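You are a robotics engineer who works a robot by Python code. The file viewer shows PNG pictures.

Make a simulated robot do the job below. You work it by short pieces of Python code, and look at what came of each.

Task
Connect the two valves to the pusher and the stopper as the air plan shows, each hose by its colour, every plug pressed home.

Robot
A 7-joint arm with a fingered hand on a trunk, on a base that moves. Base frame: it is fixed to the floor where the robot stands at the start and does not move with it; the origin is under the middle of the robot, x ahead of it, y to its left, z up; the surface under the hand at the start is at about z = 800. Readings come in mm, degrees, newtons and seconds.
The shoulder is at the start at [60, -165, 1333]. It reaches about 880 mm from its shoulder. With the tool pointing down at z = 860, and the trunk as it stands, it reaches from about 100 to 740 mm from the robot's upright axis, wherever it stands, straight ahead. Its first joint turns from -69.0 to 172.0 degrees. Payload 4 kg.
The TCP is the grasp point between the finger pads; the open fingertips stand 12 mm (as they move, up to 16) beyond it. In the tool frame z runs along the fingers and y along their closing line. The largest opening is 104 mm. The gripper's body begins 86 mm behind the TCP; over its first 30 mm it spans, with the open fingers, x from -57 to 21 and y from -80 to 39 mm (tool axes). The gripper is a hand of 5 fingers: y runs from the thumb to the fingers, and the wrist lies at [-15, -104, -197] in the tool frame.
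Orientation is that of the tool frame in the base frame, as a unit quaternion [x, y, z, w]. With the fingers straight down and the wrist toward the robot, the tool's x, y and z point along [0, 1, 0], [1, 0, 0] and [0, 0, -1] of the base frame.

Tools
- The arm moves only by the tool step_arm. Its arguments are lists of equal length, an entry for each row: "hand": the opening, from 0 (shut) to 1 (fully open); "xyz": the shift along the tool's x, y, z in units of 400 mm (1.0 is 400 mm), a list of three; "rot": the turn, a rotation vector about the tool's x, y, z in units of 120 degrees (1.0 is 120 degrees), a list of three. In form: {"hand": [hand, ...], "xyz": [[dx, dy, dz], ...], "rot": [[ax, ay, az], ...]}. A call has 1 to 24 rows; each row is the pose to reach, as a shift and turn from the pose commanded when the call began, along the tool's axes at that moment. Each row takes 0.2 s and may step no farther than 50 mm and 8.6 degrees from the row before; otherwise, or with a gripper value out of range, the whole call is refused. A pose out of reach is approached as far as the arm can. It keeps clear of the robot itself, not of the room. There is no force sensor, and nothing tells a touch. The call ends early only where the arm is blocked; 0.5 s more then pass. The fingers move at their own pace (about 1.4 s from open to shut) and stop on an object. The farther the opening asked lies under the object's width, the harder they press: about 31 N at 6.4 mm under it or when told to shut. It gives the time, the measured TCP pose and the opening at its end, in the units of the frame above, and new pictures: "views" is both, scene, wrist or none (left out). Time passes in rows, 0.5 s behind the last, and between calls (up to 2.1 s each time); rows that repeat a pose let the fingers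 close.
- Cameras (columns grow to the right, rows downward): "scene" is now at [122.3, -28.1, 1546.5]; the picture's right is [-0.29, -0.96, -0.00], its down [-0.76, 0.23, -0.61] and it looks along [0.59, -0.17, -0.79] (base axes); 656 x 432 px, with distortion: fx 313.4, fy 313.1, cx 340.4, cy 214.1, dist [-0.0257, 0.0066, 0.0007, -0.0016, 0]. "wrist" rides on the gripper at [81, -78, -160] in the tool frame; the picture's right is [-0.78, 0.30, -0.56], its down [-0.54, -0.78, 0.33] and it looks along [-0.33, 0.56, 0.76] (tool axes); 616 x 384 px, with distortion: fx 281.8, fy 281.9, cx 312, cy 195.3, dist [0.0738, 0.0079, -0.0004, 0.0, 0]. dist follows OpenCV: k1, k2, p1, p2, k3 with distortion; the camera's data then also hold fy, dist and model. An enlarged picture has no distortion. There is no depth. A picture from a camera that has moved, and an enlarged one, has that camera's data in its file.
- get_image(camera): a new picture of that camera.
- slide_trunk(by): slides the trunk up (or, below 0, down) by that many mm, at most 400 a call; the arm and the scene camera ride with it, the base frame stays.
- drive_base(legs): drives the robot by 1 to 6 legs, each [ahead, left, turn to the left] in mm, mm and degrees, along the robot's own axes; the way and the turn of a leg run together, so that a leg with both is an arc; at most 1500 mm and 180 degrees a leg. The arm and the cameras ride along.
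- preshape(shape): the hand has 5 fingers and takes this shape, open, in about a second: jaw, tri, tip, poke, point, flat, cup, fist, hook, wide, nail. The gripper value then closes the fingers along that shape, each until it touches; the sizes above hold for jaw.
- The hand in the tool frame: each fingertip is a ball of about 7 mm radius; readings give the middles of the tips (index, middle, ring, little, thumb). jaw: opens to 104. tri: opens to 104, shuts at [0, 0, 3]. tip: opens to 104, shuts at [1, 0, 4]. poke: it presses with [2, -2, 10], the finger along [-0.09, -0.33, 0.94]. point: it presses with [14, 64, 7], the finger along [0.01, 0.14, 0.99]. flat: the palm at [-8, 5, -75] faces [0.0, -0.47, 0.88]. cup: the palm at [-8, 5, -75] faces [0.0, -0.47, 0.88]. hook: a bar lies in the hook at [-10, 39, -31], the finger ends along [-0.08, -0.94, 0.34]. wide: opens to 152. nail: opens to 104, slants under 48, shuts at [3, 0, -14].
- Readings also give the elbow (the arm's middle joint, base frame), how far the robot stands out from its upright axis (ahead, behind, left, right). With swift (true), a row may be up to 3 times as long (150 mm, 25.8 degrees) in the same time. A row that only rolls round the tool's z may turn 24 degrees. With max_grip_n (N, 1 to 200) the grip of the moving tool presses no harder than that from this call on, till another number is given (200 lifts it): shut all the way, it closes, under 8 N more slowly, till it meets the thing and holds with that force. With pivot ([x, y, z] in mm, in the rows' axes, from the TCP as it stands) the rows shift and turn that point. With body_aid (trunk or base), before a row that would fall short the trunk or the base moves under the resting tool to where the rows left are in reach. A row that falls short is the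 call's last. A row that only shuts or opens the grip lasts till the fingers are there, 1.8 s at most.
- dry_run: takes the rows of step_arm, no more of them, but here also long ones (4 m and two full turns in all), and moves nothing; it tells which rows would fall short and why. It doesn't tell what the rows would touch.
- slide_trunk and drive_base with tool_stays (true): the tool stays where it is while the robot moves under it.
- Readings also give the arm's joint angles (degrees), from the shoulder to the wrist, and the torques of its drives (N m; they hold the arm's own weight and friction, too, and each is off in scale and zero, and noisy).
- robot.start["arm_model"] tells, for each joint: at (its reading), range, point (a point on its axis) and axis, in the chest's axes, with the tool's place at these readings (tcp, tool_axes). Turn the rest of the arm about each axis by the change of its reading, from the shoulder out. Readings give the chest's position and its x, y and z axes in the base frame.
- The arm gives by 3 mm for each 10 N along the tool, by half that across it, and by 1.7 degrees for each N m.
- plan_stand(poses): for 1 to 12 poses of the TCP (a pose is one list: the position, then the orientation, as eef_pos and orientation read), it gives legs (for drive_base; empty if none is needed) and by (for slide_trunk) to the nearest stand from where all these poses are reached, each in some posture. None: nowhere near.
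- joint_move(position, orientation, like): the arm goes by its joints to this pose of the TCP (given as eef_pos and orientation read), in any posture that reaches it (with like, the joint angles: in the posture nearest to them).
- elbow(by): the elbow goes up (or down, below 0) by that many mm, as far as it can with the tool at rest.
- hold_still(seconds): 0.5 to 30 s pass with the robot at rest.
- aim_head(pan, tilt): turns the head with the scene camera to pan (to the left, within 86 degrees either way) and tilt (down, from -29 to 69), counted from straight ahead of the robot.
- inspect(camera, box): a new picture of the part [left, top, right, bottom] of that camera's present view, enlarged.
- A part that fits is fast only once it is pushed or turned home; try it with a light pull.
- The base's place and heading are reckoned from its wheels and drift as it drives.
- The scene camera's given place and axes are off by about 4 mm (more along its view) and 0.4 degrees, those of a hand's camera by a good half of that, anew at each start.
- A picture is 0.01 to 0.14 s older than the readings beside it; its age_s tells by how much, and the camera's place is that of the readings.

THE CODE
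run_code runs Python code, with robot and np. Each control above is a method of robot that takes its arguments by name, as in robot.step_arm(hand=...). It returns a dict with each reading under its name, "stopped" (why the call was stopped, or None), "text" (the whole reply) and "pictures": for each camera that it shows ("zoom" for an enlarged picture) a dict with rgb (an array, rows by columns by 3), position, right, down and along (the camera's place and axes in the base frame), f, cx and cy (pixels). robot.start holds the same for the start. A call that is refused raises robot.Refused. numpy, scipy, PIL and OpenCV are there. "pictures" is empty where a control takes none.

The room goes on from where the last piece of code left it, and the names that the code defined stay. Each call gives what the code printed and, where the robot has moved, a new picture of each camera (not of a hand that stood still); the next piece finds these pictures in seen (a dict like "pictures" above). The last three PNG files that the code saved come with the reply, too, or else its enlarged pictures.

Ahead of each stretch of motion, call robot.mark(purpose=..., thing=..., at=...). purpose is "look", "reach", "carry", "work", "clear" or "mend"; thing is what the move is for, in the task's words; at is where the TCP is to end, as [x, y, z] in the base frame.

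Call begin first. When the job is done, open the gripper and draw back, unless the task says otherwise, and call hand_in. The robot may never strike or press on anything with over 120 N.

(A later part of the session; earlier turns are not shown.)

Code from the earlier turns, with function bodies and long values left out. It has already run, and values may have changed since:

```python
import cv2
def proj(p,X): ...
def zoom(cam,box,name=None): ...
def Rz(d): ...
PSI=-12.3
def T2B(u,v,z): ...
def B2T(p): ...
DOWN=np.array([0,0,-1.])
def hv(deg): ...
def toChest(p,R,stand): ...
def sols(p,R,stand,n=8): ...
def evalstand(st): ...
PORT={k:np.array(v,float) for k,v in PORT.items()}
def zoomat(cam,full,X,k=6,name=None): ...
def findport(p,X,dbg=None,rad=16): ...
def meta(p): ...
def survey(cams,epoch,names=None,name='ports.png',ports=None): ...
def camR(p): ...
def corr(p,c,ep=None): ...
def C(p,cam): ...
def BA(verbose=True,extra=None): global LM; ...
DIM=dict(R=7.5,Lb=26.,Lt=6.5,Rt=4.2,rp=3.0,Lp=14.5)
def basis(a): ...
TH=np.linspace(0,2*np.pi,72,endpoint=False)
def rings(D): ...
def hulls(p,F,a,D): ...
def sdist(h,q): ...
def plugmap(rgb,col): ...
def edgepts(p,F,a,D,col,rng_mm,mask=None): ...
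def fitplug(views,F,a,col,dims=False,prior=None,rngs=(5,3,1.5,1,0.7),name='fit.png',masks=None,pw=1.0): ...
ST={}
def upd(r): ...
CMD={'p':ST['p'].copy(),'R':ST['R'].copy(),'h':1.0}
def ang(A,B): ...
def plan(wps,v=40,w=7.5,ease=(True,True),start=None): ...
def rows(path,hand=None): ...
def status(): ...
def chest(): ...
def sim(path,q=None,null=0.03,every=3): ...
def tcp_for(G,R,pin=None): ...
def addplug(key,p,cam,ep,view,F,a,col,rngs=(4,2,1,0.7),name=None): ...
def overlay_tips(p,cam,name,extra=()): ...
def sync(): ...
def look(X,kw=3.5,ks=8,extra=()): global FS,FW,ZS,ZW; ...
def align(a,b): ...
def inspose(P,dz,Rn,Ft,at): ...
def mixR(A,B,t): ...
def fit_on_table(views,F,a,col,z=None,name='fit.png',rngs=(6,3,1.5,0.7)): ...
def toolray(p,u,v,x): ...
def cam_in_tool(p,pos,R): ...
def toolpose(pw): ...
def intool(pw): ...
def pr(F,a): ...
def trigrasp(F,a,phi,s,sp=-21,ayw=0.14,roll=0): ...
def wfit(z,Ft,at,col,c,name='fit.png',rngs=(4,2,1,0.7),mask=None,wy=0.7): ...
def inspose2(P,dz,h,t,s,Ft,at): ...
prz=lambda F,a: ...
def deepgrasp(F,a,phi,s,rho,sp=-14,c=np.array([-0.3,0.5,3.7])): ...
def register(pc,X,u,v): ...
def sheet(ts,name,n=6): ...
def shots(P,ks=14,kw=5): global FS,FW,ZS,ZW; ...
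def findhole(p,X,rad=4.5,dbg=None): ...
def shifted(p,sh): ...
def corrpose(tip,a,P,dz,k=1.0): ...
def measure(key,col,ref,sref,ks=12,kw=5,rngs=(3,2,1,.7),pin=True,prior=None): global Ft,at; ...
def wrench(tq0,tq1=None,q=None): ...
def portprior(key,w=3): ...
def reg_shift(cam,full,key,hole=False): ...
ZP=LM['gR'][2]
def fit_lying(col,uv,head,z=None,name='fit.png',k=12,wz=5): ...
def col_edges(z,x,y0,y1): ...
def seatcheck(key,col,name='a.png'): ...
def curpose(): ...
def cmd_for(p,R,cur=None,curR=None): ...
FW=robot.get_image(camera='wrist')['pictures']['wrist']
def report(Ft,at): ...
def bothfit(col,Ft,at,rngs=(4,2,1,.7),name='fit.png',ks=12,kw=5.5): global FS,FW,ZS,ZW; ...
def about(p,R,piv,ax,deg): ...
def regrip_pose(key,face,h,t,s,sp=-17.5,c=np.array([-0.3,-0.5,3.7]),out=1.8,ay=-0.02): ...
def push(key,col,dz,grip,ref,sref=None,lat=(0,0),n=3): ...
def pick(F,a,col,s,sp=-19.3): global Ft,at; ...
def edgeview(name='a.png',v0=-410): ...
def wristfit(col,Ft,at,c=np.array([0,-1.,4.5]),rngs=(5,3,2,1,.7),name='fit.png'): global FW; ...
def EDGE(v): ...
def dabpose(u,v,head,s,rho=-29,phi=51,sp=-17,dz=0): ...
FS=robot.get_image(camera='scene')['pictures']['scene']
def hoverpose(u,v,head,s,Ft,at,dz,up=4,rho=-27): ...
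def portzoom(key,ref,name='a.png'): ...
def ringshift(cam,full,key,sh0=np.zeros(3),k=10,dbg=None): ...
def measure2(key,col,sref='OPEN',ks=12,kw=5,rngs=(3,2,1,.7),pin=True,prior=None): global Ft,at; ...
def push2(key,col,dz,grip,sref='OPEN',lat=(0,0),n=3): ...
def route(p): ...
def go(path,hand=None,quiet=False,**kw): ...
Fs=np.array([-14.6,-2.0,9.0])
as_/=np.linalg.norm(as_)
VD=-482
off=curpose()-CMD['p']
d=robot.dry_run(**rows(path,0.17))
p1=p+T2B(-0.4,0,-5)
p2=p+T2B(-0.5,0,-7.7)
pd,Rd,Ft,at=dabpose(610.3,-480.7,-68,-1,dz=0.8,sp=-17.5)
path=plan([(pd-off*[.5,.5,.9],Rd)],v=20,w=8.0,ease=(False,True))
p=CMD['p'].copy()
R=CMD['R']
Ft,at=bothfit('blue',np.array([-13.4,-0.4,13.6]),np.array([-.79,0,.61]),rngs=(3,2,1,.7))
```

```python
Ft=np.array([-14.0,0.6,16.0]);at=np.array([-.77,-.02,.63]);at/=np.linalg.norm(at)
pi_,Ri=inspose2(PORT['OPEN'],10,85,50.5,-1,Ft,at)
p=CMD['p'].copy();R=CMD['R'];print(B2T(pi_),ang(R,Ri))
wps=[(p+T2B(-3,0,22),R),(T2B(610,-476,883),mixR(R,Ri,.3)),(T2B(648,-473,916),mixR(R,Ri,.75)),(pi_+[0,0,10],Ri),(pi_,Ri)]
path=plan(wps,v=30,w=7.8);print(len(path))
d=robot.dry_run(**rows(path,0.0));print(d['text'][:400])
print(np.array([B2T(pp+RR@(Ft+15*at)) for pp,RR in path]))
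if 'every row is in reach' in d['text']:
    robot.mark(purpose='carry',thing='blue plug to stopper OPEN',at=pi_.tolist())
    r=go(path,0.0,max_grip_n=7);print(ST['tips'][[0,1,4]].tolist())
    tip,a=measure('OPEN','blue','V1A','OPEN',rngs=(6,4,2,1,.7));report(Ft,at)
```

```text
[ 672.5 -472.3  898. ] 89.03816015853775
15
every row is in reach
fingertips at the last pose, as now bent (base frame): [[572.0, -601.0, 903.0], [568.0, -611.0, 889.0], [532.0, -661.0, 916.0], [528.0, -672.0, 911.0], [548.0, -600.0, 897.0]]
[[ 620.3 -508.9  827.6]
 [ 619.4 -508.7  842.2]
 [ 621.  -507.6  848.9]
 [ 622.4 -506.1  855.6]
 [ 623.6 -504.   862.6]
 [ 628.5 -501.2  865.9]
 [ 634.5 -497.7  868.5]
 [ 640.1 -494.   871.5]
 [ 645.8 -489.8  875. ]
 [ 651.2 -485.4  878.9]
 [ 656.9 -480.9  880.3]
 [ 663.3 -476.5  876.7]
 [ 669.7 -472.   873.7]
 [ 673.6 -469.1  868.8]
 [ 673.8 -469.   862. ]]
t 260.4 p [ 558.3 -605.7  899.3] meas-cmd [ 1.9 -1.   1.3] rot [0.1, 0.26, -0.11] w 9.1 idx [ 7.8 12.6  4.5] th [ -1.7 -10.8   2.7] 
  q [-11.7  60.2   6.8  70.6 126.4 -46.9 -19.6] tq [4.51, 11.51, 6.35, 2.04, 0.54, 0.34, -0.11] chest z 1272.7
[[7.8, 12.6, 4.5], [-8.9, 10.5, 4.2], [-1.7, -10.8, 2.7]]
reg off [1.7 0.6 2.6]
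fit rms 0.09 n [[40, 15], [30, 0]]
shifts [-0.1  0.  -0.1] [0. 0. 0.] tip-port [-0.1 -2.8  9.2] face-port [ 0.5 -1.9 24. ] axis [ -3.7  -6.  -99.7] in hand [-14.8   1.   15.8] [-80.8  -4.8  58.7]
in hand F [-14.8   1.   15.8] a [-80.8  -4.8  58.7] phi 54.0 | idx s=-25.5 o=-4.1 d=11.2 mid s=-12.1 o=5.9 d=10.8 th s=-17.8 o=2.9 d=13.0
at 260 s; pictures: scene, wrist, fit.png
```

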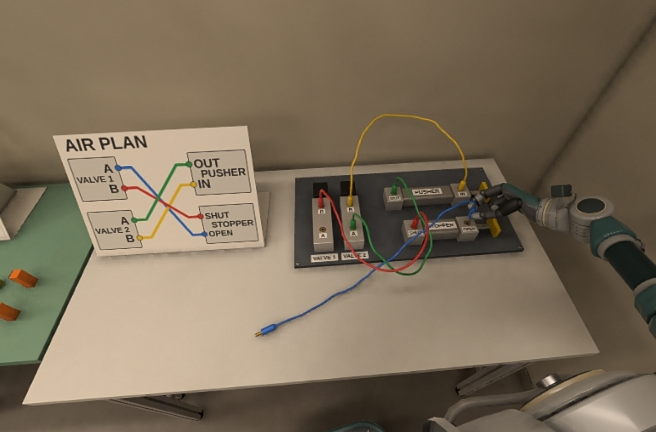

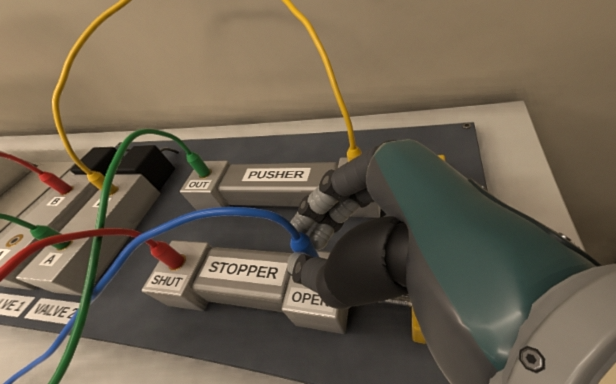

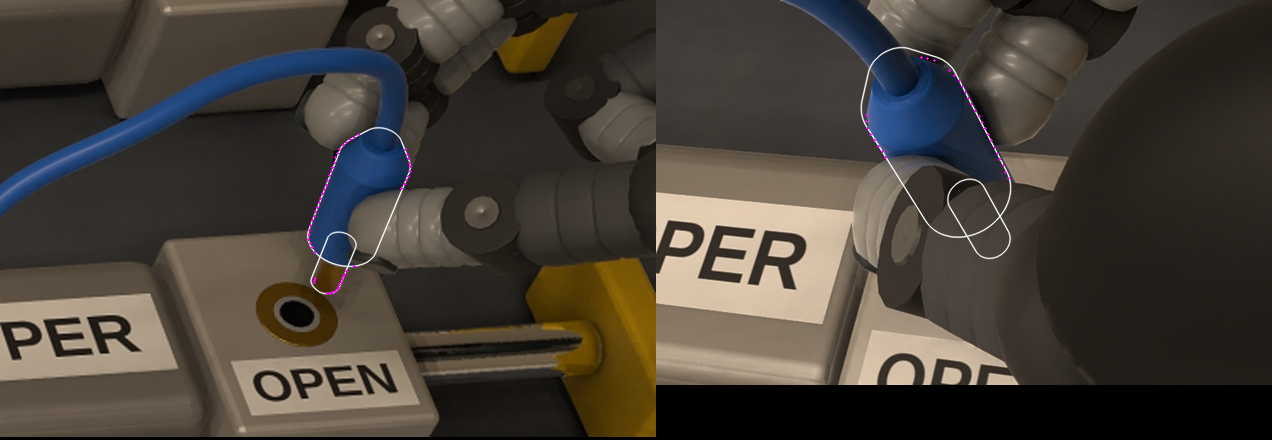

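```python
def plugshift(cam,full,key,col,k=6,name=None):
    z=C(zoomat(cam,full,PORT[key]+[0,0,15],k),cam);los=PORT[key]-np.array(z['position']);los/=np.linalg.norm(los)
    m=np.zeros(z['rgb'].shape[:2],np.uint8)
    F,a=fitplug([z],PORT[key],DOWN,col,rngs=(4,2,1,.7),pw=0,prior=lambda F,a:[(F-PORT[key])@los*5,a[0]*200,a[1]*200],name=name,masks=[m>0])
    return PORT[key]-F
print(B2T(plugshift('wrist',FW,'SHUT','red',name='a.png')),B2T(plugshift('wrist',FW,'OUT','green',name=None)))
def measure3(key,col,ref=('SHUT','red'),sref=None,ks=12,kw=5,rngs=(3,2,1,.7),pin=True,prior=None):
    global Ft,at
    shots(PORT[key],ks,kw)
    shs=ringshift('scene',FS,key,k=20) if sref is None else reg_shift('scene',FS,sref);shw=plugshift('wrist',FW,*ref)
    tp,tR=toolpose(FW);vs=[shifted(C(ZS,'scene'),shs),shifted(C(ZW,'wrist'),shw)];ms=[]
    for v in vs:
        m=np.zeros(v['rgb'].shape[:2],np.uint8);c=np.stack([np.cos(TH),np.sin(TH),0*TH],1)*9.3
        cv2.fillPoly(m,[np.round(proj(v,PORT[key]+c)).astype(np.int32)],1);ms.append(m>0)
    F,a=fitplug(vs,tp+tR@Ft+shw,tR@at,col,rngs=rngs,masks=ms,pw=1.0 if pin else 0.0,prior=prior)
    tip=F+DIM['Lp']*a;Ft=tR.T@(F-tp-shw);at=tR.T@a
    print('shifts',B2T(shs),B2T(shw),'tip-port',B2T(tip-PORT[key]),'face-port',B2T(F-PORT[key]),'axis',B2T(a)*100);report(Ft,at)
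    return tip,a
tip,a=measure3('OPEN','blue',rngs=(4,3,2,1,.7))
```

```text
fit rms 0.11 n [[62, 2]]
fit rms 0.07 n [[69, 1]]
[1.3 1.2 1.8] [1.6 0.4 2. ]
ring scene OPEN n 69 rad 8.38 shift [0.14, -0.03, 0.11] rms 0.02
fit rms 0.10 n [[62, 2]]
fit rms 0.10 n [[41, 21], [31, 0]]
shifts [ 0.1 -0.   0.1] [1.3 1.2 1.8] tip-port [-0.3 -2.5 10.1] face-port [ 0.4 -1.7 25. ] axis [ -4.7  -5.9 -99.7]
in hand F [-16.2  -0.4  15.5] a [-80.7  -5.8  58.7] phi 54.0 | idx s=-26.6 o=-5.2 d=12.7 mid s=-13.1 o=4.9 d=11.3 th s=-18.6 o=1.8 d=11.6
at 260 s; pictures: a.png, fit.png
```

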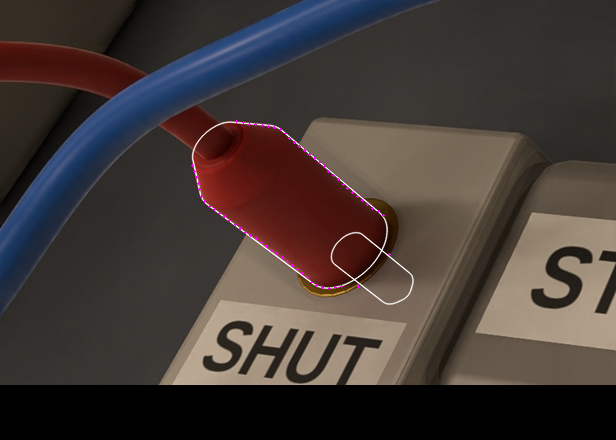

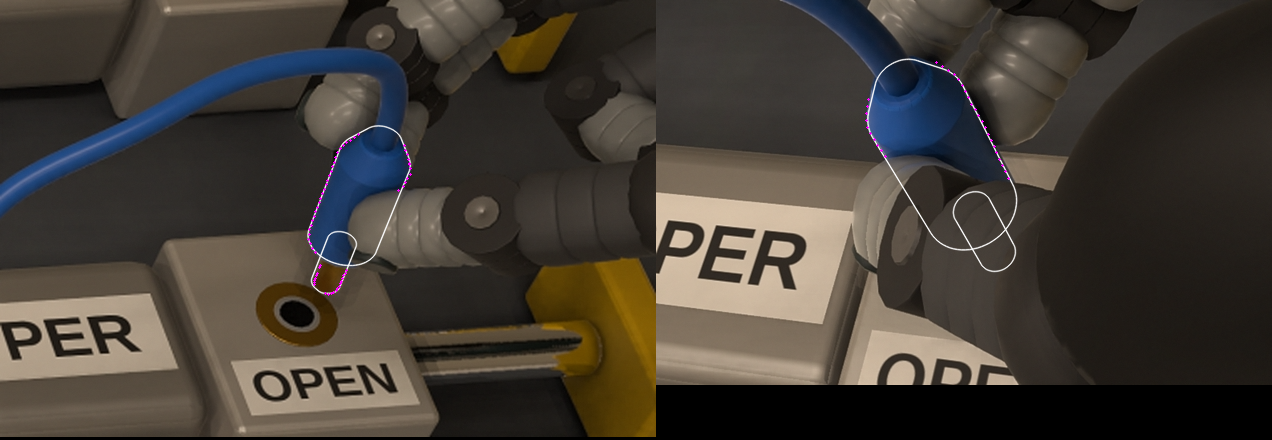

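```python
robot.mark(purpose='work',thing='blue plug into stopper OPEN',at=(CMD['p']+[0,0,-25]).tolist())
pz,Rz_=corrpose(tip,a,PORT['OPEN'],1.8,k=0.9)
print(B2T(pz-CMD['p']),ang(Rz_,CMD['R']))
r=go([((CMD['p']*.3+pz*.7)+[0,0,1],mixR(CMD['R'],Rz_,.75)),(pz,Rz_)],max_grip_n=7)
tip,a=measure3('OPEN','blue')
```

```text
[-1.2  0.6 -8.5] 3.884423087918556
t 261.2 p [ 556.4 -604.2  889.8] meas-cmd [ 1.  -0.4  0.3] rot [-0.04, 0.39, -0.1] w 9.1 idx [ 7.8 12.6  4.5] th [ -1.7 -10.8   2.7] 
  q [ -9.7  56.3   8.1  67.  128.2 -49.9 -24.5] tq [3.82, 11.95, 6.06, 2.77, 0.59, 0.21, 0.01] chest z 1272.7
ring scene OPEN n 72 rad 8.38 shift [0.17, -0.0, 0.12] rms 0.02
fit rms 0.10 n [[65, 2]]
fit rms 0.09 n [[42, 0], [33, 0]]
shifts [ 0.2 -0.   0.1] [-0.3  0.6  0.5] tip-port [-0.4 -0.1  1.5] face-port [-0.2 -0.1 16.4] axis [  -1.2   -0.3 -100. ]
in hand F [-15.7  -0.5  15.1] a [-80.8  -6.3  58.5] phi 54.1 | idx s=-26.0 o=-5.2 d=12.6 mid s=-12.6 o=4.9 d=11.3 th s=-17.9 o=1.8 d=11.6
at 261 s; pictures: scene, wrist, fit.png
```

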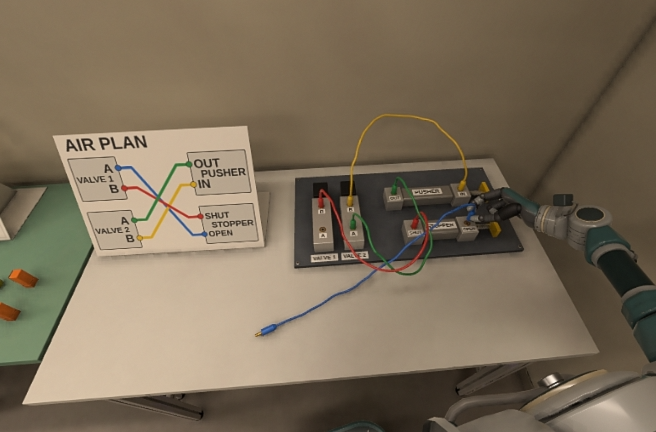

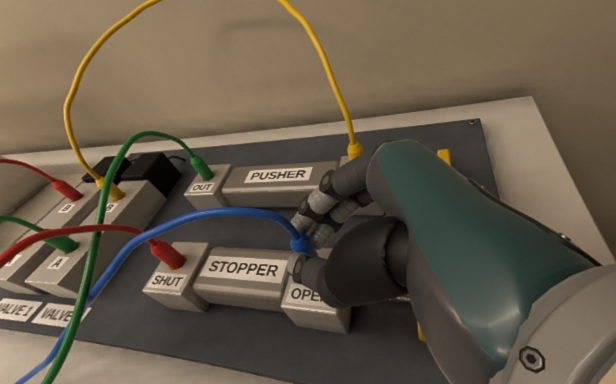

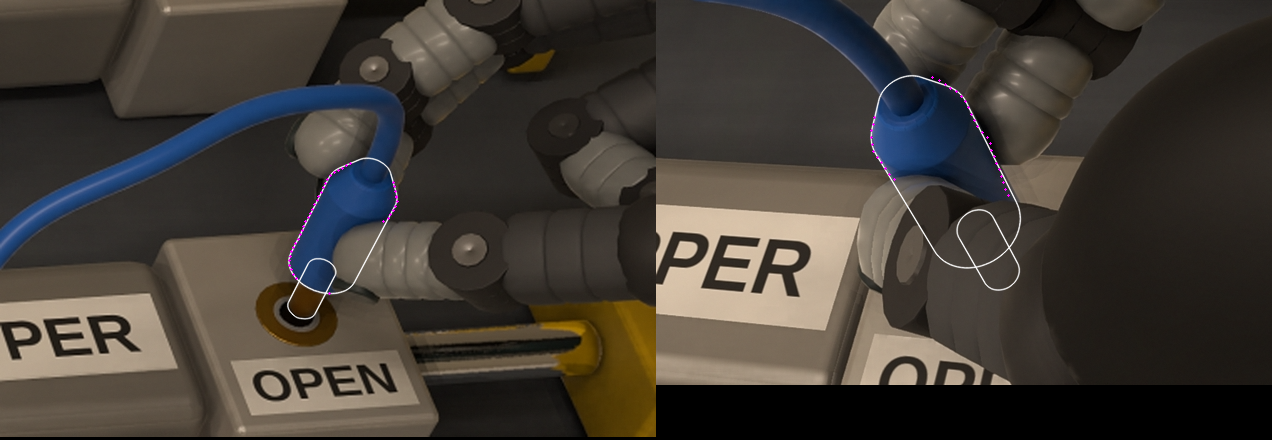

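```python
h0=ST['r']['joint torques']
p=CMD['p'].copy();R=CMD['R']
r=go([(p+T2B(0.1,0.1,-2),R),(p+T2B(0,0.2,-4),R),(p+T2B(-0.2,0.3,-6),R)],max_grip_n=7);wrench(h0)
tip,a=measure3('OPEN','blue',pin=False)
```

```text
t 262.1 p [ 557.3 -604.   884.4] meas-cmd [ 2.  -0.5  0.9] rot [-0.04, 0.39, -0.1] w 9.2 idx [ 8.1 12.7  4. ] th [ -1.7 -10.8   2.7] 
  q [ -8.8  55.7   7.6  66.  127.9 -50.3 -25.2] tq [3.84, 11.22, 5.5, 2.02, 0.28, 0.15, -0.23] chest z 1272.8
force by hand (u,v,z) [ 0.48  0.21 -1.95] resid [ 0.63 -0.14  0.11 -0.39 -0.01 -0.14 -0.18] | with moment [ 4.32 -2.13 -4.38] [ 0.63 -0.12  1.07]
ring scene OPEN n 53 rad 8.38 shift [0.18, -0.02, 0.13] rms 0.03
fit rms 0.08 n [[65, 2]]
fit rms 0.10 n [[38, 0], [31, 0]]
shifts [ 0.2 -0.   0.1] [0.4 1.  1.4] tip-port [-1.   0.6 -3.3] face-port [-0.3  0.5 11.6] axis [ -4.7   0.3 -99.9]
in hand F [-15.9  -0.8  16.2] a [-80.3  -9.9  58.8] phi 53.8 | idx s=-27.7 o=-4.4 d=11.6 mid s=-13.7 o=5.5 d=11.4 th s=-18.3 o=2.5 d=12.2
at 262 s; pictures: scene, wrist, fit.png
```

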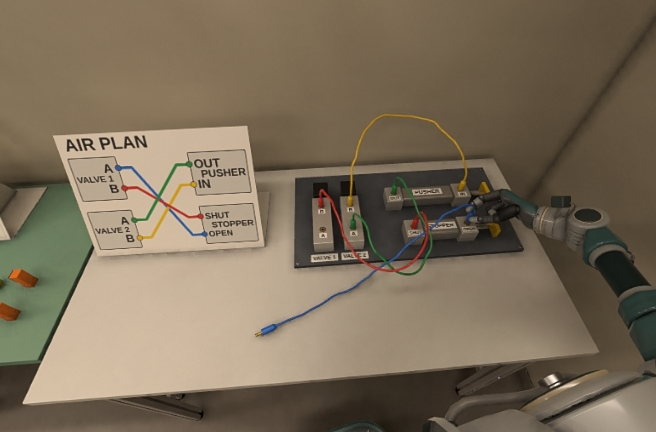

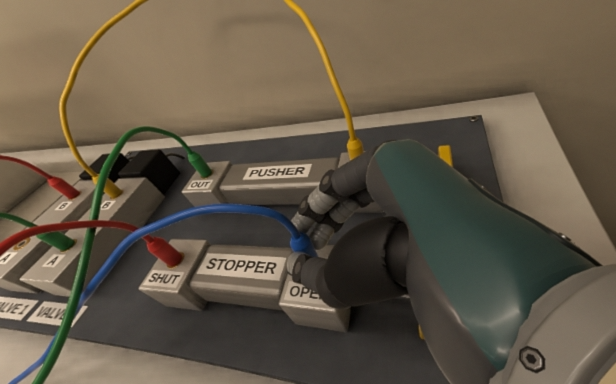

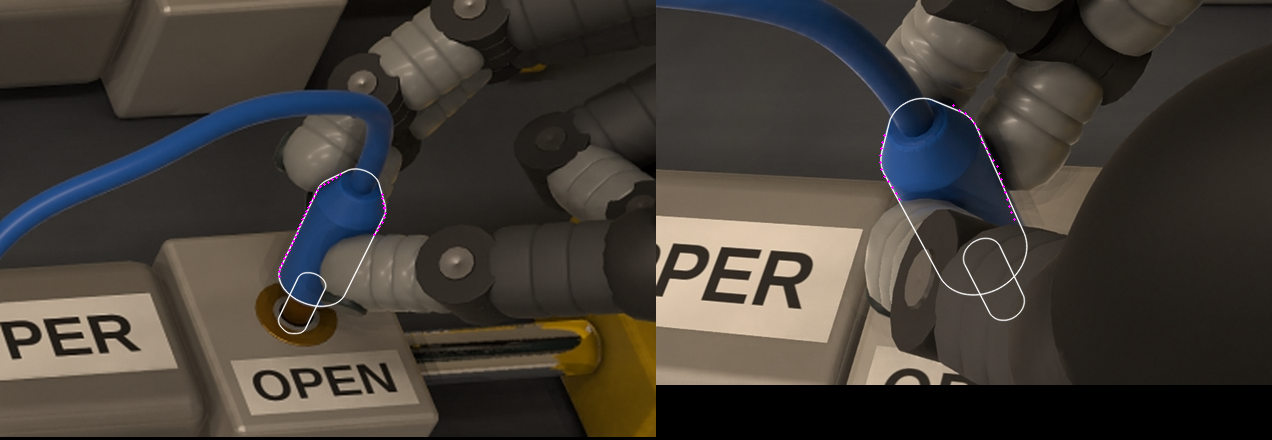

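```python
def push3(key,col,dz,grip,lat=(0,0),n=3):
    p=CMD['p'].copy();R=CMD['R'];d=T2B(lat[0],lat[1],dz)
    r=go([(p+d*k,R) for k in np.linspace(0,1,n+1)[1:]],max_grip_n=grip);wrench(h0);print(ST['tips'][[0,1,4]].tolist())
    return measure3(key,col,pin=False,prior=portprior(key),rngs=(5,3,2,1,.7))
tip,a=push3('OPEN','blue',-9.5,12,lat=(-1.8,0.8),n=4)
```

```text
t 263.4 p [ 555.3 -604.   879.4] meas-cmd [ 1.6 -1.7  5.4] rot [0.37, -0.08, -0.2] w 9.1 idx [ 8.8 11.9  4.5] th [ -0.4 -11.1   2.5] 
  q [ -8.3  54.6   7.7  64.8 127.8 -50.8 -26.5] tq [1.99, 9.36, 3.45, 1.21, -0.35, -0.1, -0.45] chest z 1273.2
force by hand (u,v,z) [-0.14  1.62 -6.23] resid [ 0.67 -0.22  0.06 -0.63  0.06 -0.15 -0.26] | with moment [ 4.29 -1.76 -9.73] [ 0.94 -0.35  1.34]
[[8.8, 11.9, 4.5], [-7.9, 10.7, 3.7], [-0.4, -11.1, 2.5]]
ring scene OPEN n 40 rad 8.39 shift [0.17, -0.01, 0.12] rms 0.03
fit rms 0.08 n [[67, 1]]
fit rms 0.12 n [[32, 0], [29, 0]]
shifts [ 0.2 -0.   0.1] [-0.6  0.1 -0.2] tip-port [ 0.1 -0.  -9.2] face-port [-0.3  0.   5.7] axis [   2.7   -0.5 -100. ]
in hand F [-15.    1.   15.6] a [-81.1  -3.   58.5] phi 54.2 | idx s=-26.1 o=-5.0 d=11.2 mid s=-13.0 o=5.4 d=10.8 th s=-19.1 o=2.0 d=12.9
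at 263 s; pictures: scene, wrist, fit.png
```

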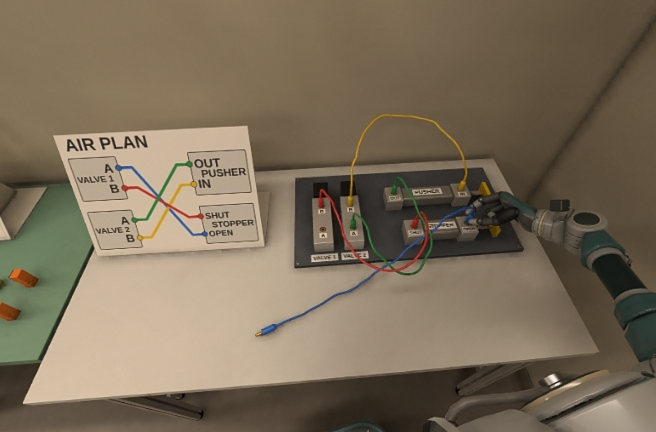

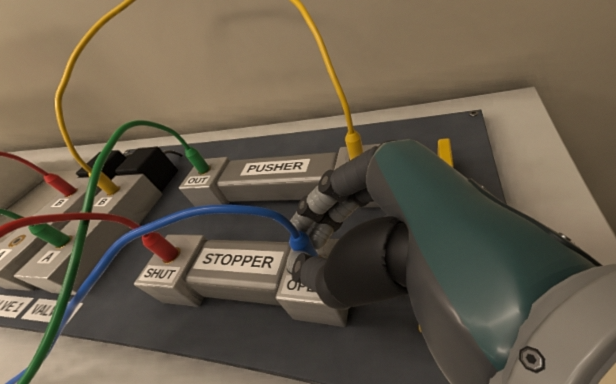

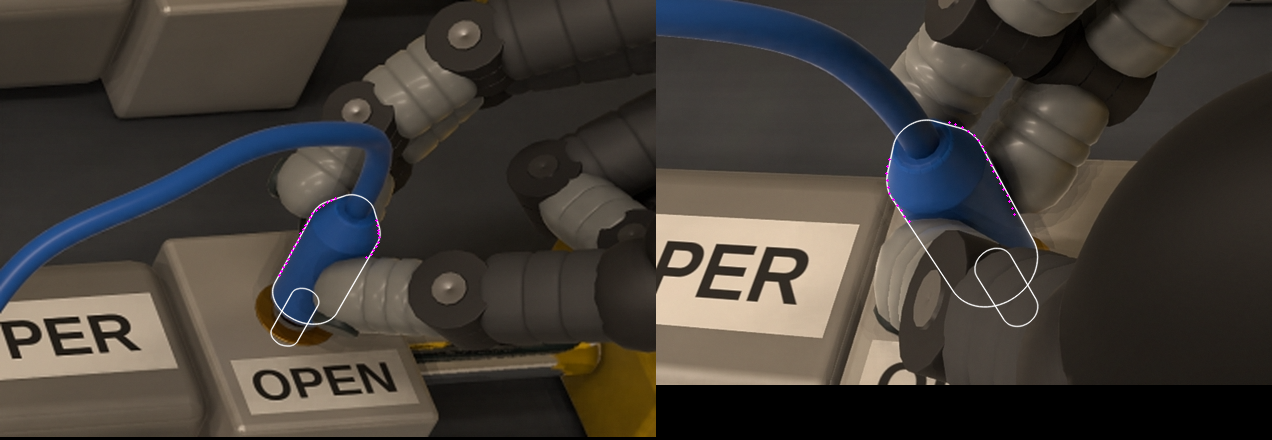

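```python
tip,a=push3('OPEN','blue',-13,20,lat=(-0.7,0.9),n=4)
```

```text
t 264.4 p [ 556.9 -604.5  872. ] meas-cmd [ 3.7 -3.2 11. ] rot [0.22, -0.57, -0.46] w 8.3 idx [ 8.8 11.9  4.5] th [  1.2 -10.6   2.2] 
  q [ -6.8  53.4   7.2  62.8 127.5 -51.5 -28. ] tq [-0.39, 7.1, 0.01, 0.0, -1.54, -0.1, -0.8] chest z 1272.9
force by hand (u,v,z) [  0.54   3.39 -13.7 ] resid [ 0.99  0.31 -0.48 -0.6   0.06 -0.19 -0.39] | with moment [  6.66  -0.72 -17.85] [ 1.05 -0.32  1.8 ]
[[8.8, 11.9, 4.5], [-7.9, 10.7, 3.7], [1.2, -10.6, 2.2]]
few ring points 0
fit rms 0.09 n [[67, 2]]
fit rms 0.14 n [[30, 0], [29, 0]]
shifts [0. 0. 0.] [0.1 0.4 0.5] tip-port [  0.1  -0.2 -14.6] face-port [-0.1  0.1  0.3] axis [   1.1   -1.5 -100. ]
in hand F [-13.9   0.1  13.8] a [-81.8  -5.2  57.2] phi 55.0 | idx s=-24.5 o=-5.4 d=11.8 mid s=-11.2 o=4.9 d=11.1 th s=-18.4 o=0.9 d=11.7
at 264 s; pictures: scene, wrist, fit.png
```

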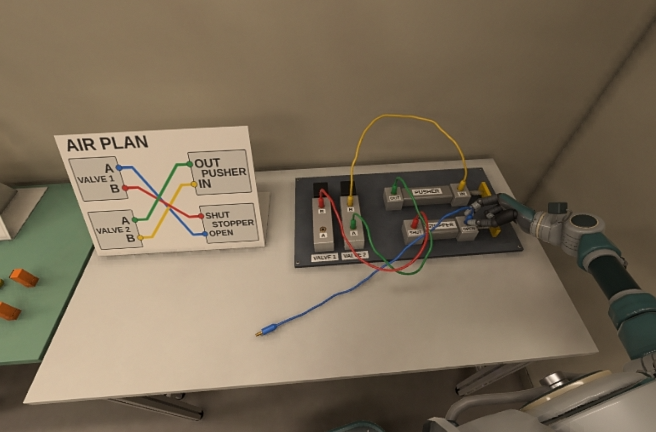

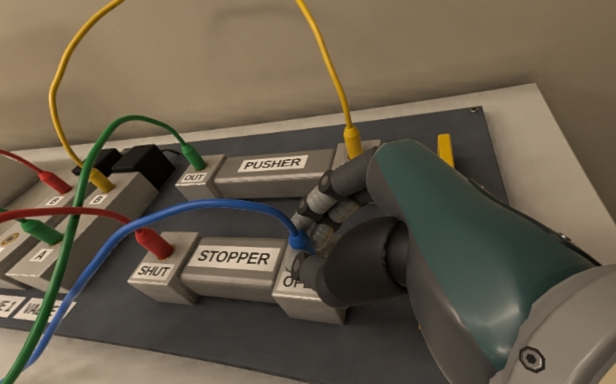

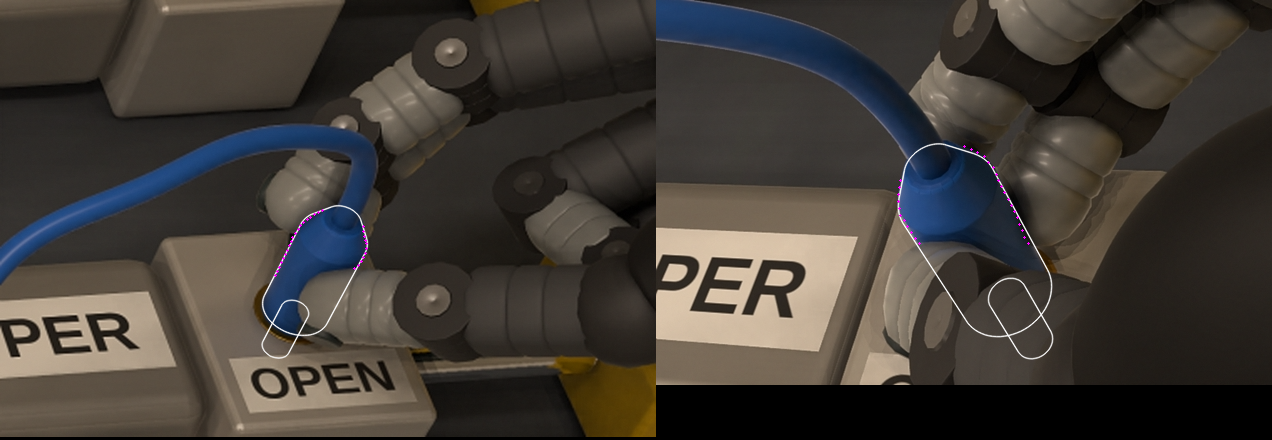

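```python
p=CMD['p'].copy();R=CMD['R'];pt=ST['p']+np.array([-1.3,0.8,5.0])
r=go([(p+(pt-p)*k,R) for k in (.35,.7,.9,1)],max_grip_n=11);wrench(h0)
tip,a=measure3('OPEN','blue',pin=False,prior=portprior('OPEN'))
F,a=fit_lying('blue',(266,329),115,name='a.png')
z=zoom('scene',[300,170,500,302],'b.png')
```

```text
t 265.6 p [ 558.  -602.8  875. ] meas-cmd [ 2.4  0.9 -2. ] rot [0.17, 0.36, -0.1] w 6.7 idx [ 9.3 11.   3.4] th [ -1.9 -12.3   2.3] 
  q [ -8.1  55.1   6.4  64.7 128.7 -50.1 -26.8] tq [5.86, 12.95, 8.47, 3.67, 1.5, 0.15, 0.23] chest z 1273.0
force by hand (u,v,z) [ 0.16 -0.14  5.07] resid [-0.11 -0.56  0.5  -0.28  0.03 -0.01  0.05] | with moment [-0.01 -0.72  4.41] [ 0.24 -0.16  0.01]
few ring points 0
fit rms 0.08 n [[63, 1]]
fit rms 0.10 n [[28, 0], [27, 0]]
shifts [0. 0. 0.] [-0.4 -0.2 -0.5] tip-port [  0.1  -0.1 -15.1] face-port [-0.1  0.  -0.2] axis [   0.8   -1.  -100. ]
in hand F [-17.6  -0.2  17.1] a [-81.1  -4.4  58.3] phi 54.3 | idx s=-30.3 o=-4.5 d=10.9 mid s=-15.7 o=5.0 d=11.5 th s=-20.8 o=2.9 d=13.3
fit rms 0.05 n [[72, 56]]
blue F [455.   34.4 806.8] heading 112.5 az -0.00
at 266 s; pictures: scene, wrist, fit.png, a.png, b.png
```

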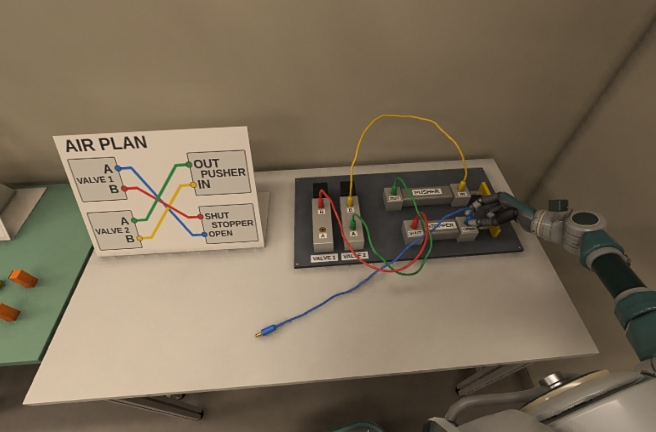

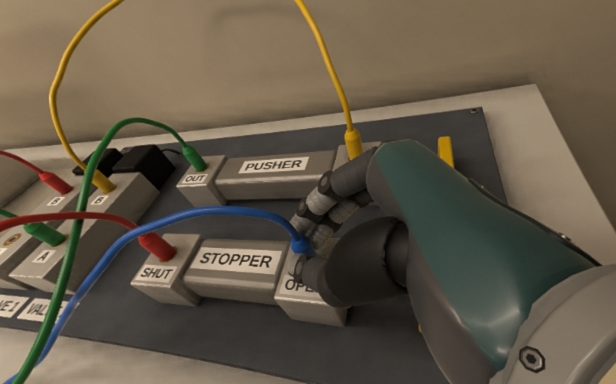

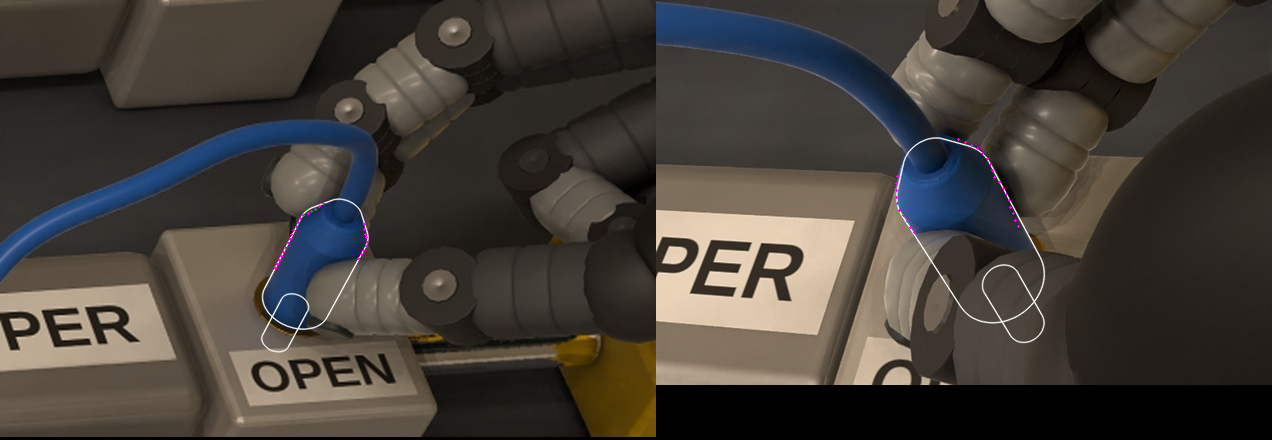

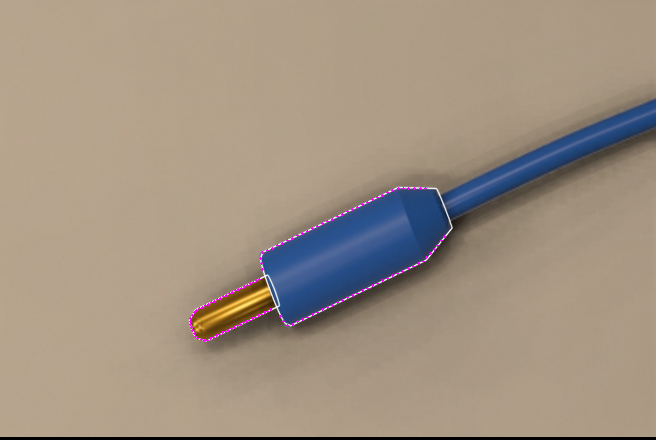

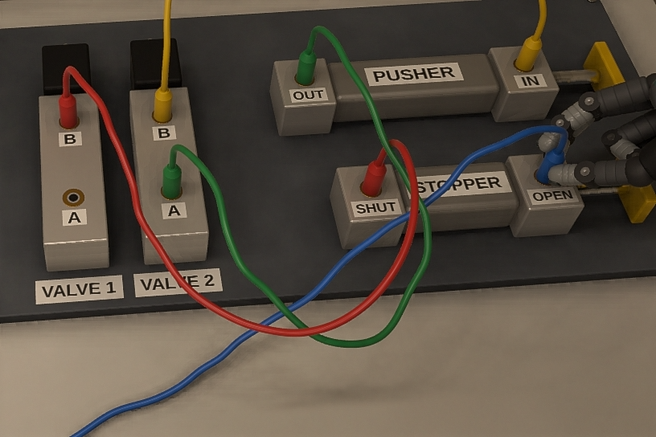

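```python
pg,Rg,Ft0,at0=trigrasp(F,a,81,1,sp=-19.3,ayw=0)
R=CMD['R']
def route(p): return [(p+T2B(-3,-28,26),R),(T2B(615,-440,962),mixR(R,Rg,.25)),(T2B(560,-230,968),mixR(R,Rg,.6)),(T2B(490,-50,885),mixR(R,Rg,.92)),(pg+T2B(4,-10,38),Rg),(pg+[0,0,9],Rg)]
path=plan(route(ST['p']),v=46,w=8,start=(ST['p'],R));print(len(path))
d=robot.dry_run(**rows(path,0.23));print(d['text'][:300])
if 'every row is in reach' in d['text']:
    robot.mark(purpose='clear',thing='blue plug in stopper OPEN',at=(ST['p']+T2B(-3,-28,26)).tolist())
    p1=CMD['p']+[0,0,-3.5]
    r=go([(p1,R),(p1,R)],[0.0,0.24],quiet=True);sync();p=CMD['p'].copy()
    robot.mark(purpose='reach',thing='blue hose, left plug',at=pg.tolist())
    r=go(plan(route(p),v=46,w=8),0.23)
    look(pg,4,10)
    im=seatcheck('OPEN','blue',name='a.png')
    tp,tR=toolpose(FW);print('pose from wrist',B2T(tp),'cmd',B2T(CMD['p']),'cur',B2T(curpose()))
    Fw,aw=fitplug([C(ZW,'wrist')],F,a,'blue',prior=lambda F,a:[((F-13*a)[2]-ZP-0.7)*3,a[2]*30],name='w.png')
    print(B2T(Fw),B2T(aw)*100,B2T(F))
```

```text
17
every row is in reach
fingertips at the last pose, as now bent (base frame): [[465.0, -68.0, 821.0], [469.0, -84.0, 818.0], [452.0, -115.0, 882.0], [453.0, -128.0, 884.0], [445.0, -83.0, 817.0]]
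t 272.0 p [452.3 -80.6 817.3] meas-cmd [-2.4 -1.8 -2.9] rot [-0.23, -0.18, 0.02] w 22.0 idx [ 8.6 18.4  5.5] th [  0. -20.   3.] 
  q [ -1.7  18.7 -48.7 118.1 -13.4 -65.6  47.9] tq [3.46, -0.11, 1.82, 5.1, -0.43, 1.06, 0.02] chest z 1274.0
fit rms 0.07 n [[59, 1]]
OPEN face-port [ 0.1  0.  -0.7] [  -1.6   -0.4 -100. ]
pose from wrist [459.3  16.3 816.6] cmd [461.   19.9 820.2] cur [459.2  17.  817. ]
fit rms 0.08 n [[65, 49]]
[453.4  33.7 808.4] [-42.3  90.3   7.2] [455.   34.4 806.8]
at 272 s; pictures: scene, wrist, s.png, a.png, w.png
```

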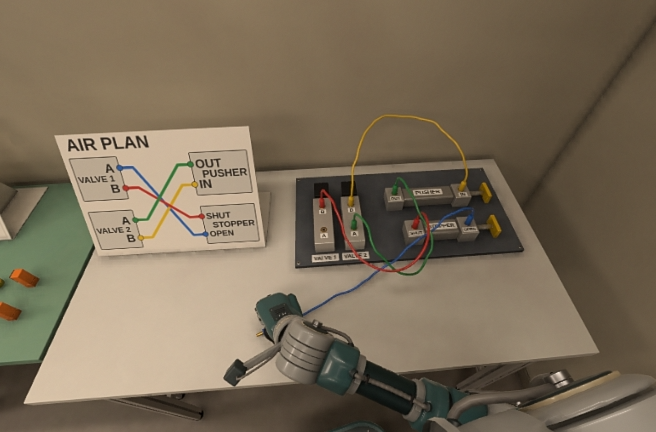

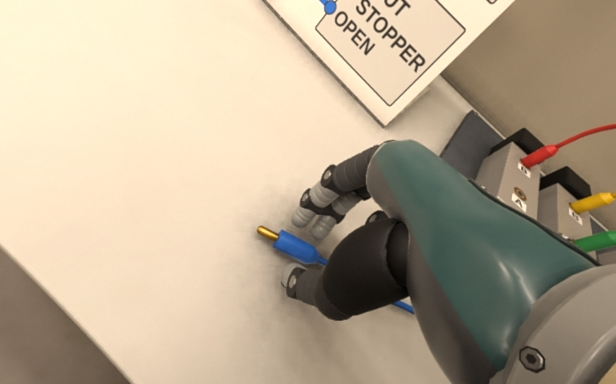

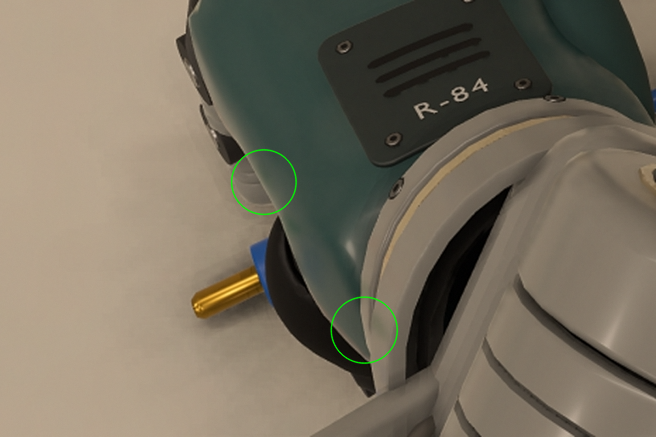

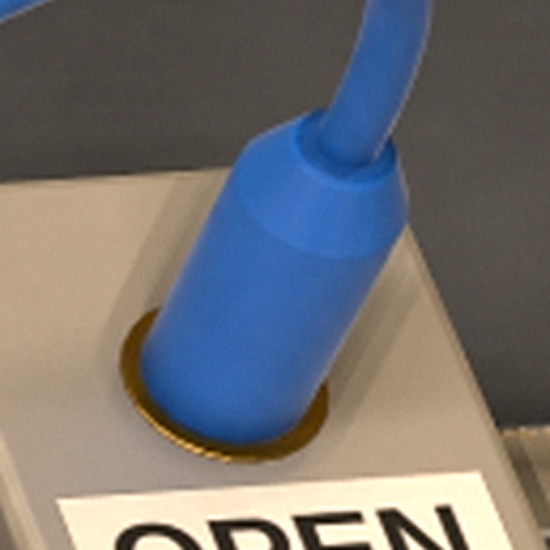

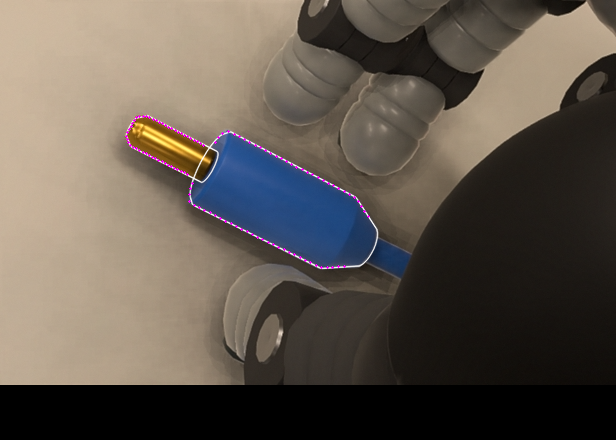

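```python
hq=ST['r']['joint torques']
Fp=T2B(454.4,34.0,807.3);ap=hv(112.8+PSI)
Rg=pick(Fp,ap,'blue',1);wrench(hq)
Ft,at=wristfit('blue',Ft,at)
```

```text
to go [ 1.3  2.6 -5.3]
t 274.7 p [455.7 -79.1 813.8] meas-cmd [-0.8 -2.6 -1.6] rot [-0.27, -0.15, 0.15] w 6.9 idx [9.  9.6 4.1] th [ -0.1 -12.9   3.6] 
  q [ -1.2  18.5 -48.8 117.2 -12.9 -64.8  47.6] tq [3.02, 0.46, 1.36, 3.79, -0.27, 0.45, -0.09] chest z 1273.8
[[9.0, 9.6, 4.1], [-8.7, 10.1, 4.3], [-0.1, -12.9, 3.6]]
fit rms 0.03 n [[47, 51]]
F [14.6 -1.  11. ] a [99.   0.5 14. ] phi 82.0 | idx s=-6.4 o=6.0 d=12.2 mid s=-23.9 o=3.4 d=11.7 th s=-15.6 o=5.3 d=13.0
force by hand (u,v,z) [-0.3  -0.69 -2.57] resid [ 0.58 -0.28 -0.24 -0.09  0.04 -0.17 -0.05] | with moment [ 0.66  1.15 -1.98] [-0.53  0.34 -0.08]
fit rms 0.03 n [[47, 51]]
F [14.6 -1.  10.9] a [99.1  0.4 13.7] phi 82.1 | idx s=-6.5 o=6.0 d=12.2 mid s=-24.0 o=3.3 d=11.7 th s=-15.6 o=5.2 d=12.9
centre [461.1  20.2 805.6] axis [-39.2  92.    1.5] tips [array([466.9,  31.8, 812.9]), array([474.6,  16.1, 810. ]), array([450. ,  14.7, 809.4])]
at 275 s; pictures: scene, wrist, a.png, fit.png
```

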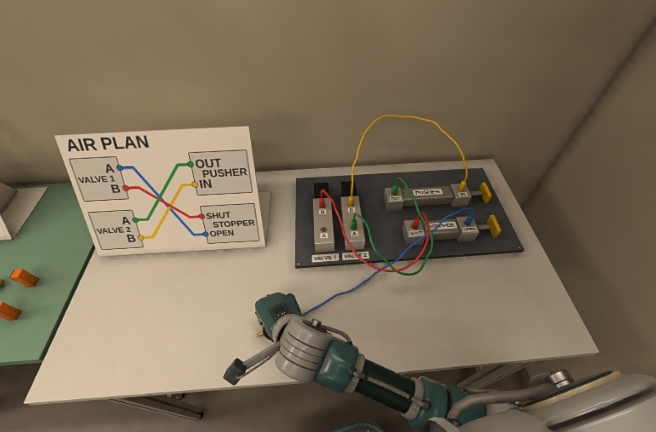

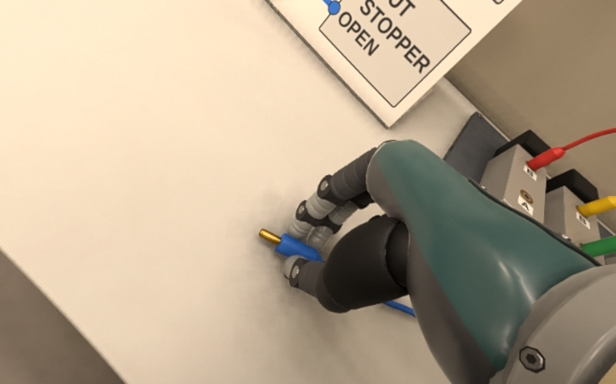

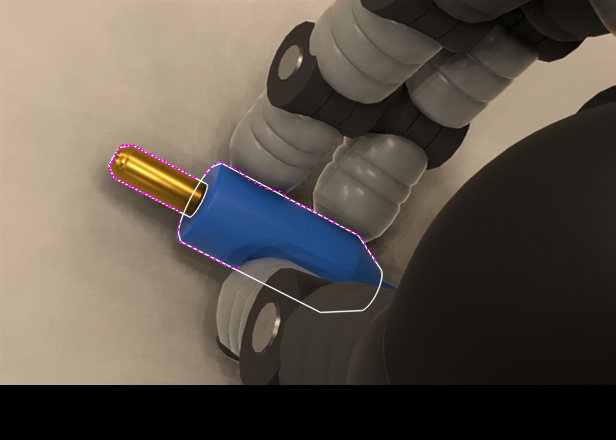

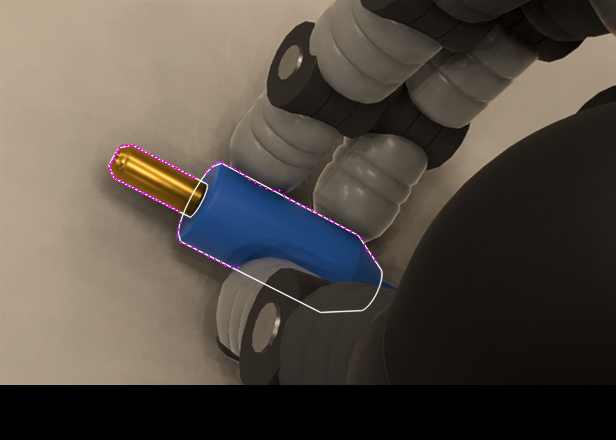

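```python
Fs=np.array([15.0,-1.4,9.4]);as_=at.copy()
VD=-66;HD=66;off=np.array([-1.2,-2.2,-3.0])
ph,Rh=hoverpose(EDGE(VD)+3.4,VD,HD,1,Fs,as_,6.5);ph=ph-off
print(B2T(ph),ang(Rh,CMD['R']),B2T(Rh@at)*100)
p=CMD['p'].copy();R=CMD['R']
wps=[(p+[0,0,19],R),(T2B(550,-10,847),mixR(R,Rh,.6)),(ph+T2B(-8,14,11),Rh),(ph,Rh)]
path=plan(wps,v=34,w=7.5);print(len(path))
d=robot.dry_run(**rows(path,0.0));print(d['text'][:200])
if 'every row is in reach' in d['text']:
    robot.mark(purpose='carry',thing='blue hose, left plug (to the board edge for a firm grip)',at=ph.tolist())
    r=go(path,0.0,max_grip_n=5)
    Ft,at=wristfit('blue',Fs,at);edgeview('a.png',VD-55)
```

```text
[607.5 -64.3 836.8] 50.067052793653524 [37.7 92.4  6.2]
10
every row is in reach
fingertips at the last pose, as now bent (base frame): [[592.0, -191.0, 837.0], [584.0, -207.0, 834.0], [532.0, -205.0, 880.0], [523.0, -214.0, 883.0], [570.0, -187.0, 826.0]]
t 277.1 p [ 577.8 -195.2  833.2] meas-cmd [-2.1 -2.9 -3.6] rot [0.05, -0.01, 0.28] w 7.6 idx [9.  9.6 4.1] th [ -0.1 -12.9   3.6] 
  q [  4.1  12.8 -45.1 102.6 -50.5 -76.7  88.1] tq [5.07, -0.58, 1.72, 4.92, -0.9, 0.39, -0.07] chest z 1274.6
fit rms 0.05 n [[46, 49]]
F [14.9 -1.8  9.9] a [99.4 -0.7 11.3] phi 83.5 | idx s=-6.6 o=5.1 d=12.4 mid s=-24.2 o=2.9 d=12.0 th s=-15.6 o=4.6 d=12.1
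centre [610.1 -67.8 826.2] axis [35.1 93.3  7.9] tips [array([620. , -63.5, 836.5]), array([615.1, -80.2, 833.4]), array([598.6, -64. , 825.1])]
at 277 s; pictures: scene, wrist, fit.png, a.png
```

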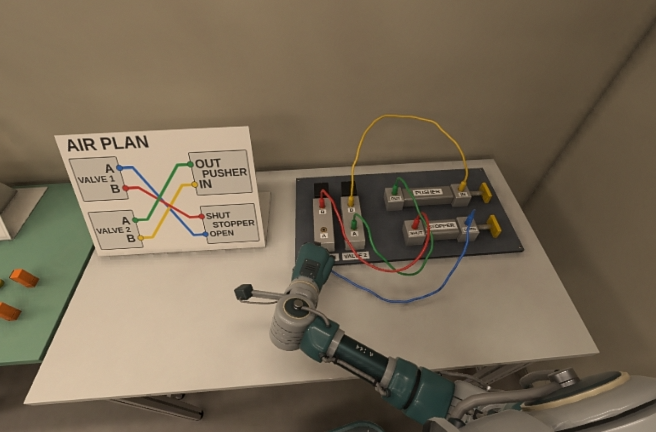

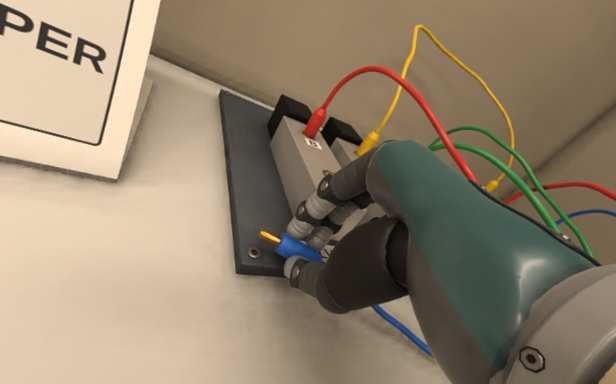

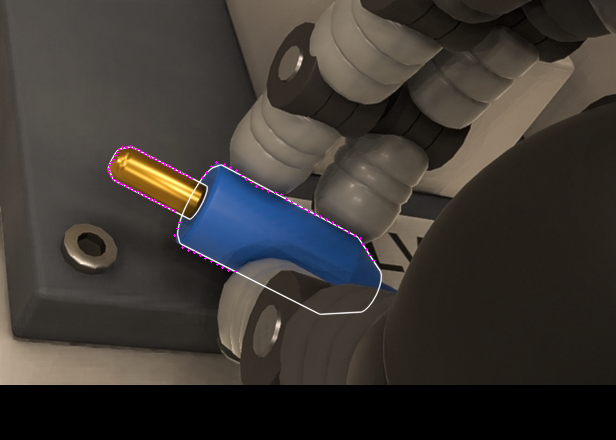

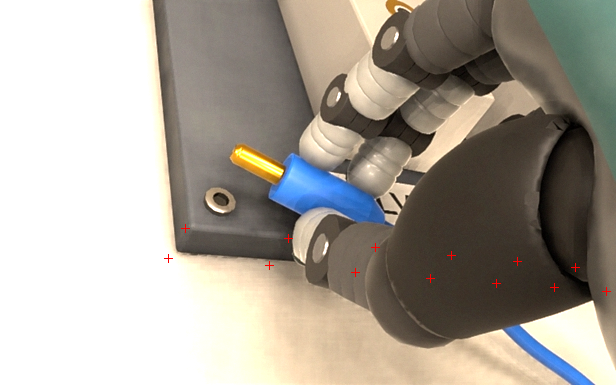

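```python
p=CMD['p'].copy();R=CMD['R'];off=curpose()-CMD['p'];print('off',B2T(off))
p1=p+T2B(0.3,0,-4);p2=p+T2B(0.4,0,-6.4)
r=go([(p1,R),(p2,R),(p2,R)],[0,0,0.17],quiet=True,max_grip_n=5)
off=off+np.array([0,0.3,0.3])
pd,Rd,Ft,at=dabpose(609.3,-67.6,62,1,dz=0.2,sp=-18.0)
path=plan([(pd-off,Rd)],v=20,w=8.0,ease=(False,True));print(len(path),ang(R,Rd),B2T(pd-off-p2))
r=go(path,0.17)
Ft,at=bothfit('blue',Ft,at,rngs=(6,4,2,1,.7))
```

```text
off [-0.8 -3.8 -3.2]
5 25.573814520451315 [-1.9 -3.4 -4.6]
t 280.5 p [ 576.3 -197.7  822.6] meas-cmd [-1.4 -2.4 -3.2] rot [-0.13, 0.12, 0.2] w 15.7 idx [ 8.8 15.9  3.5] th [  0.1 -17.1   3. ] 
  q [ -1.9  22.8 -45.1 101.3 -62.1 -54.7 121.9] tq [3.82, 0.78, 2.19, 4.72, -0.83, 0.0, -0.01] chest z 1272.9
fit rms 0.13 n [[68, 48], [70, 45]]
in hand F [14.6  2.8 15.5] a [79.  19.9 58. ] phi 53.7 | idx s=-8.9 o=6.2 d=16.4 mid s=-22.6 o=-4.9 d=18.9 th s=-22.6 o=1.5 d=15.7
centre [609.1 -65.4 819.9] axis [59.1 79.5 13.5]
at 281 s; pictures: scene, wrist, fit.png
```

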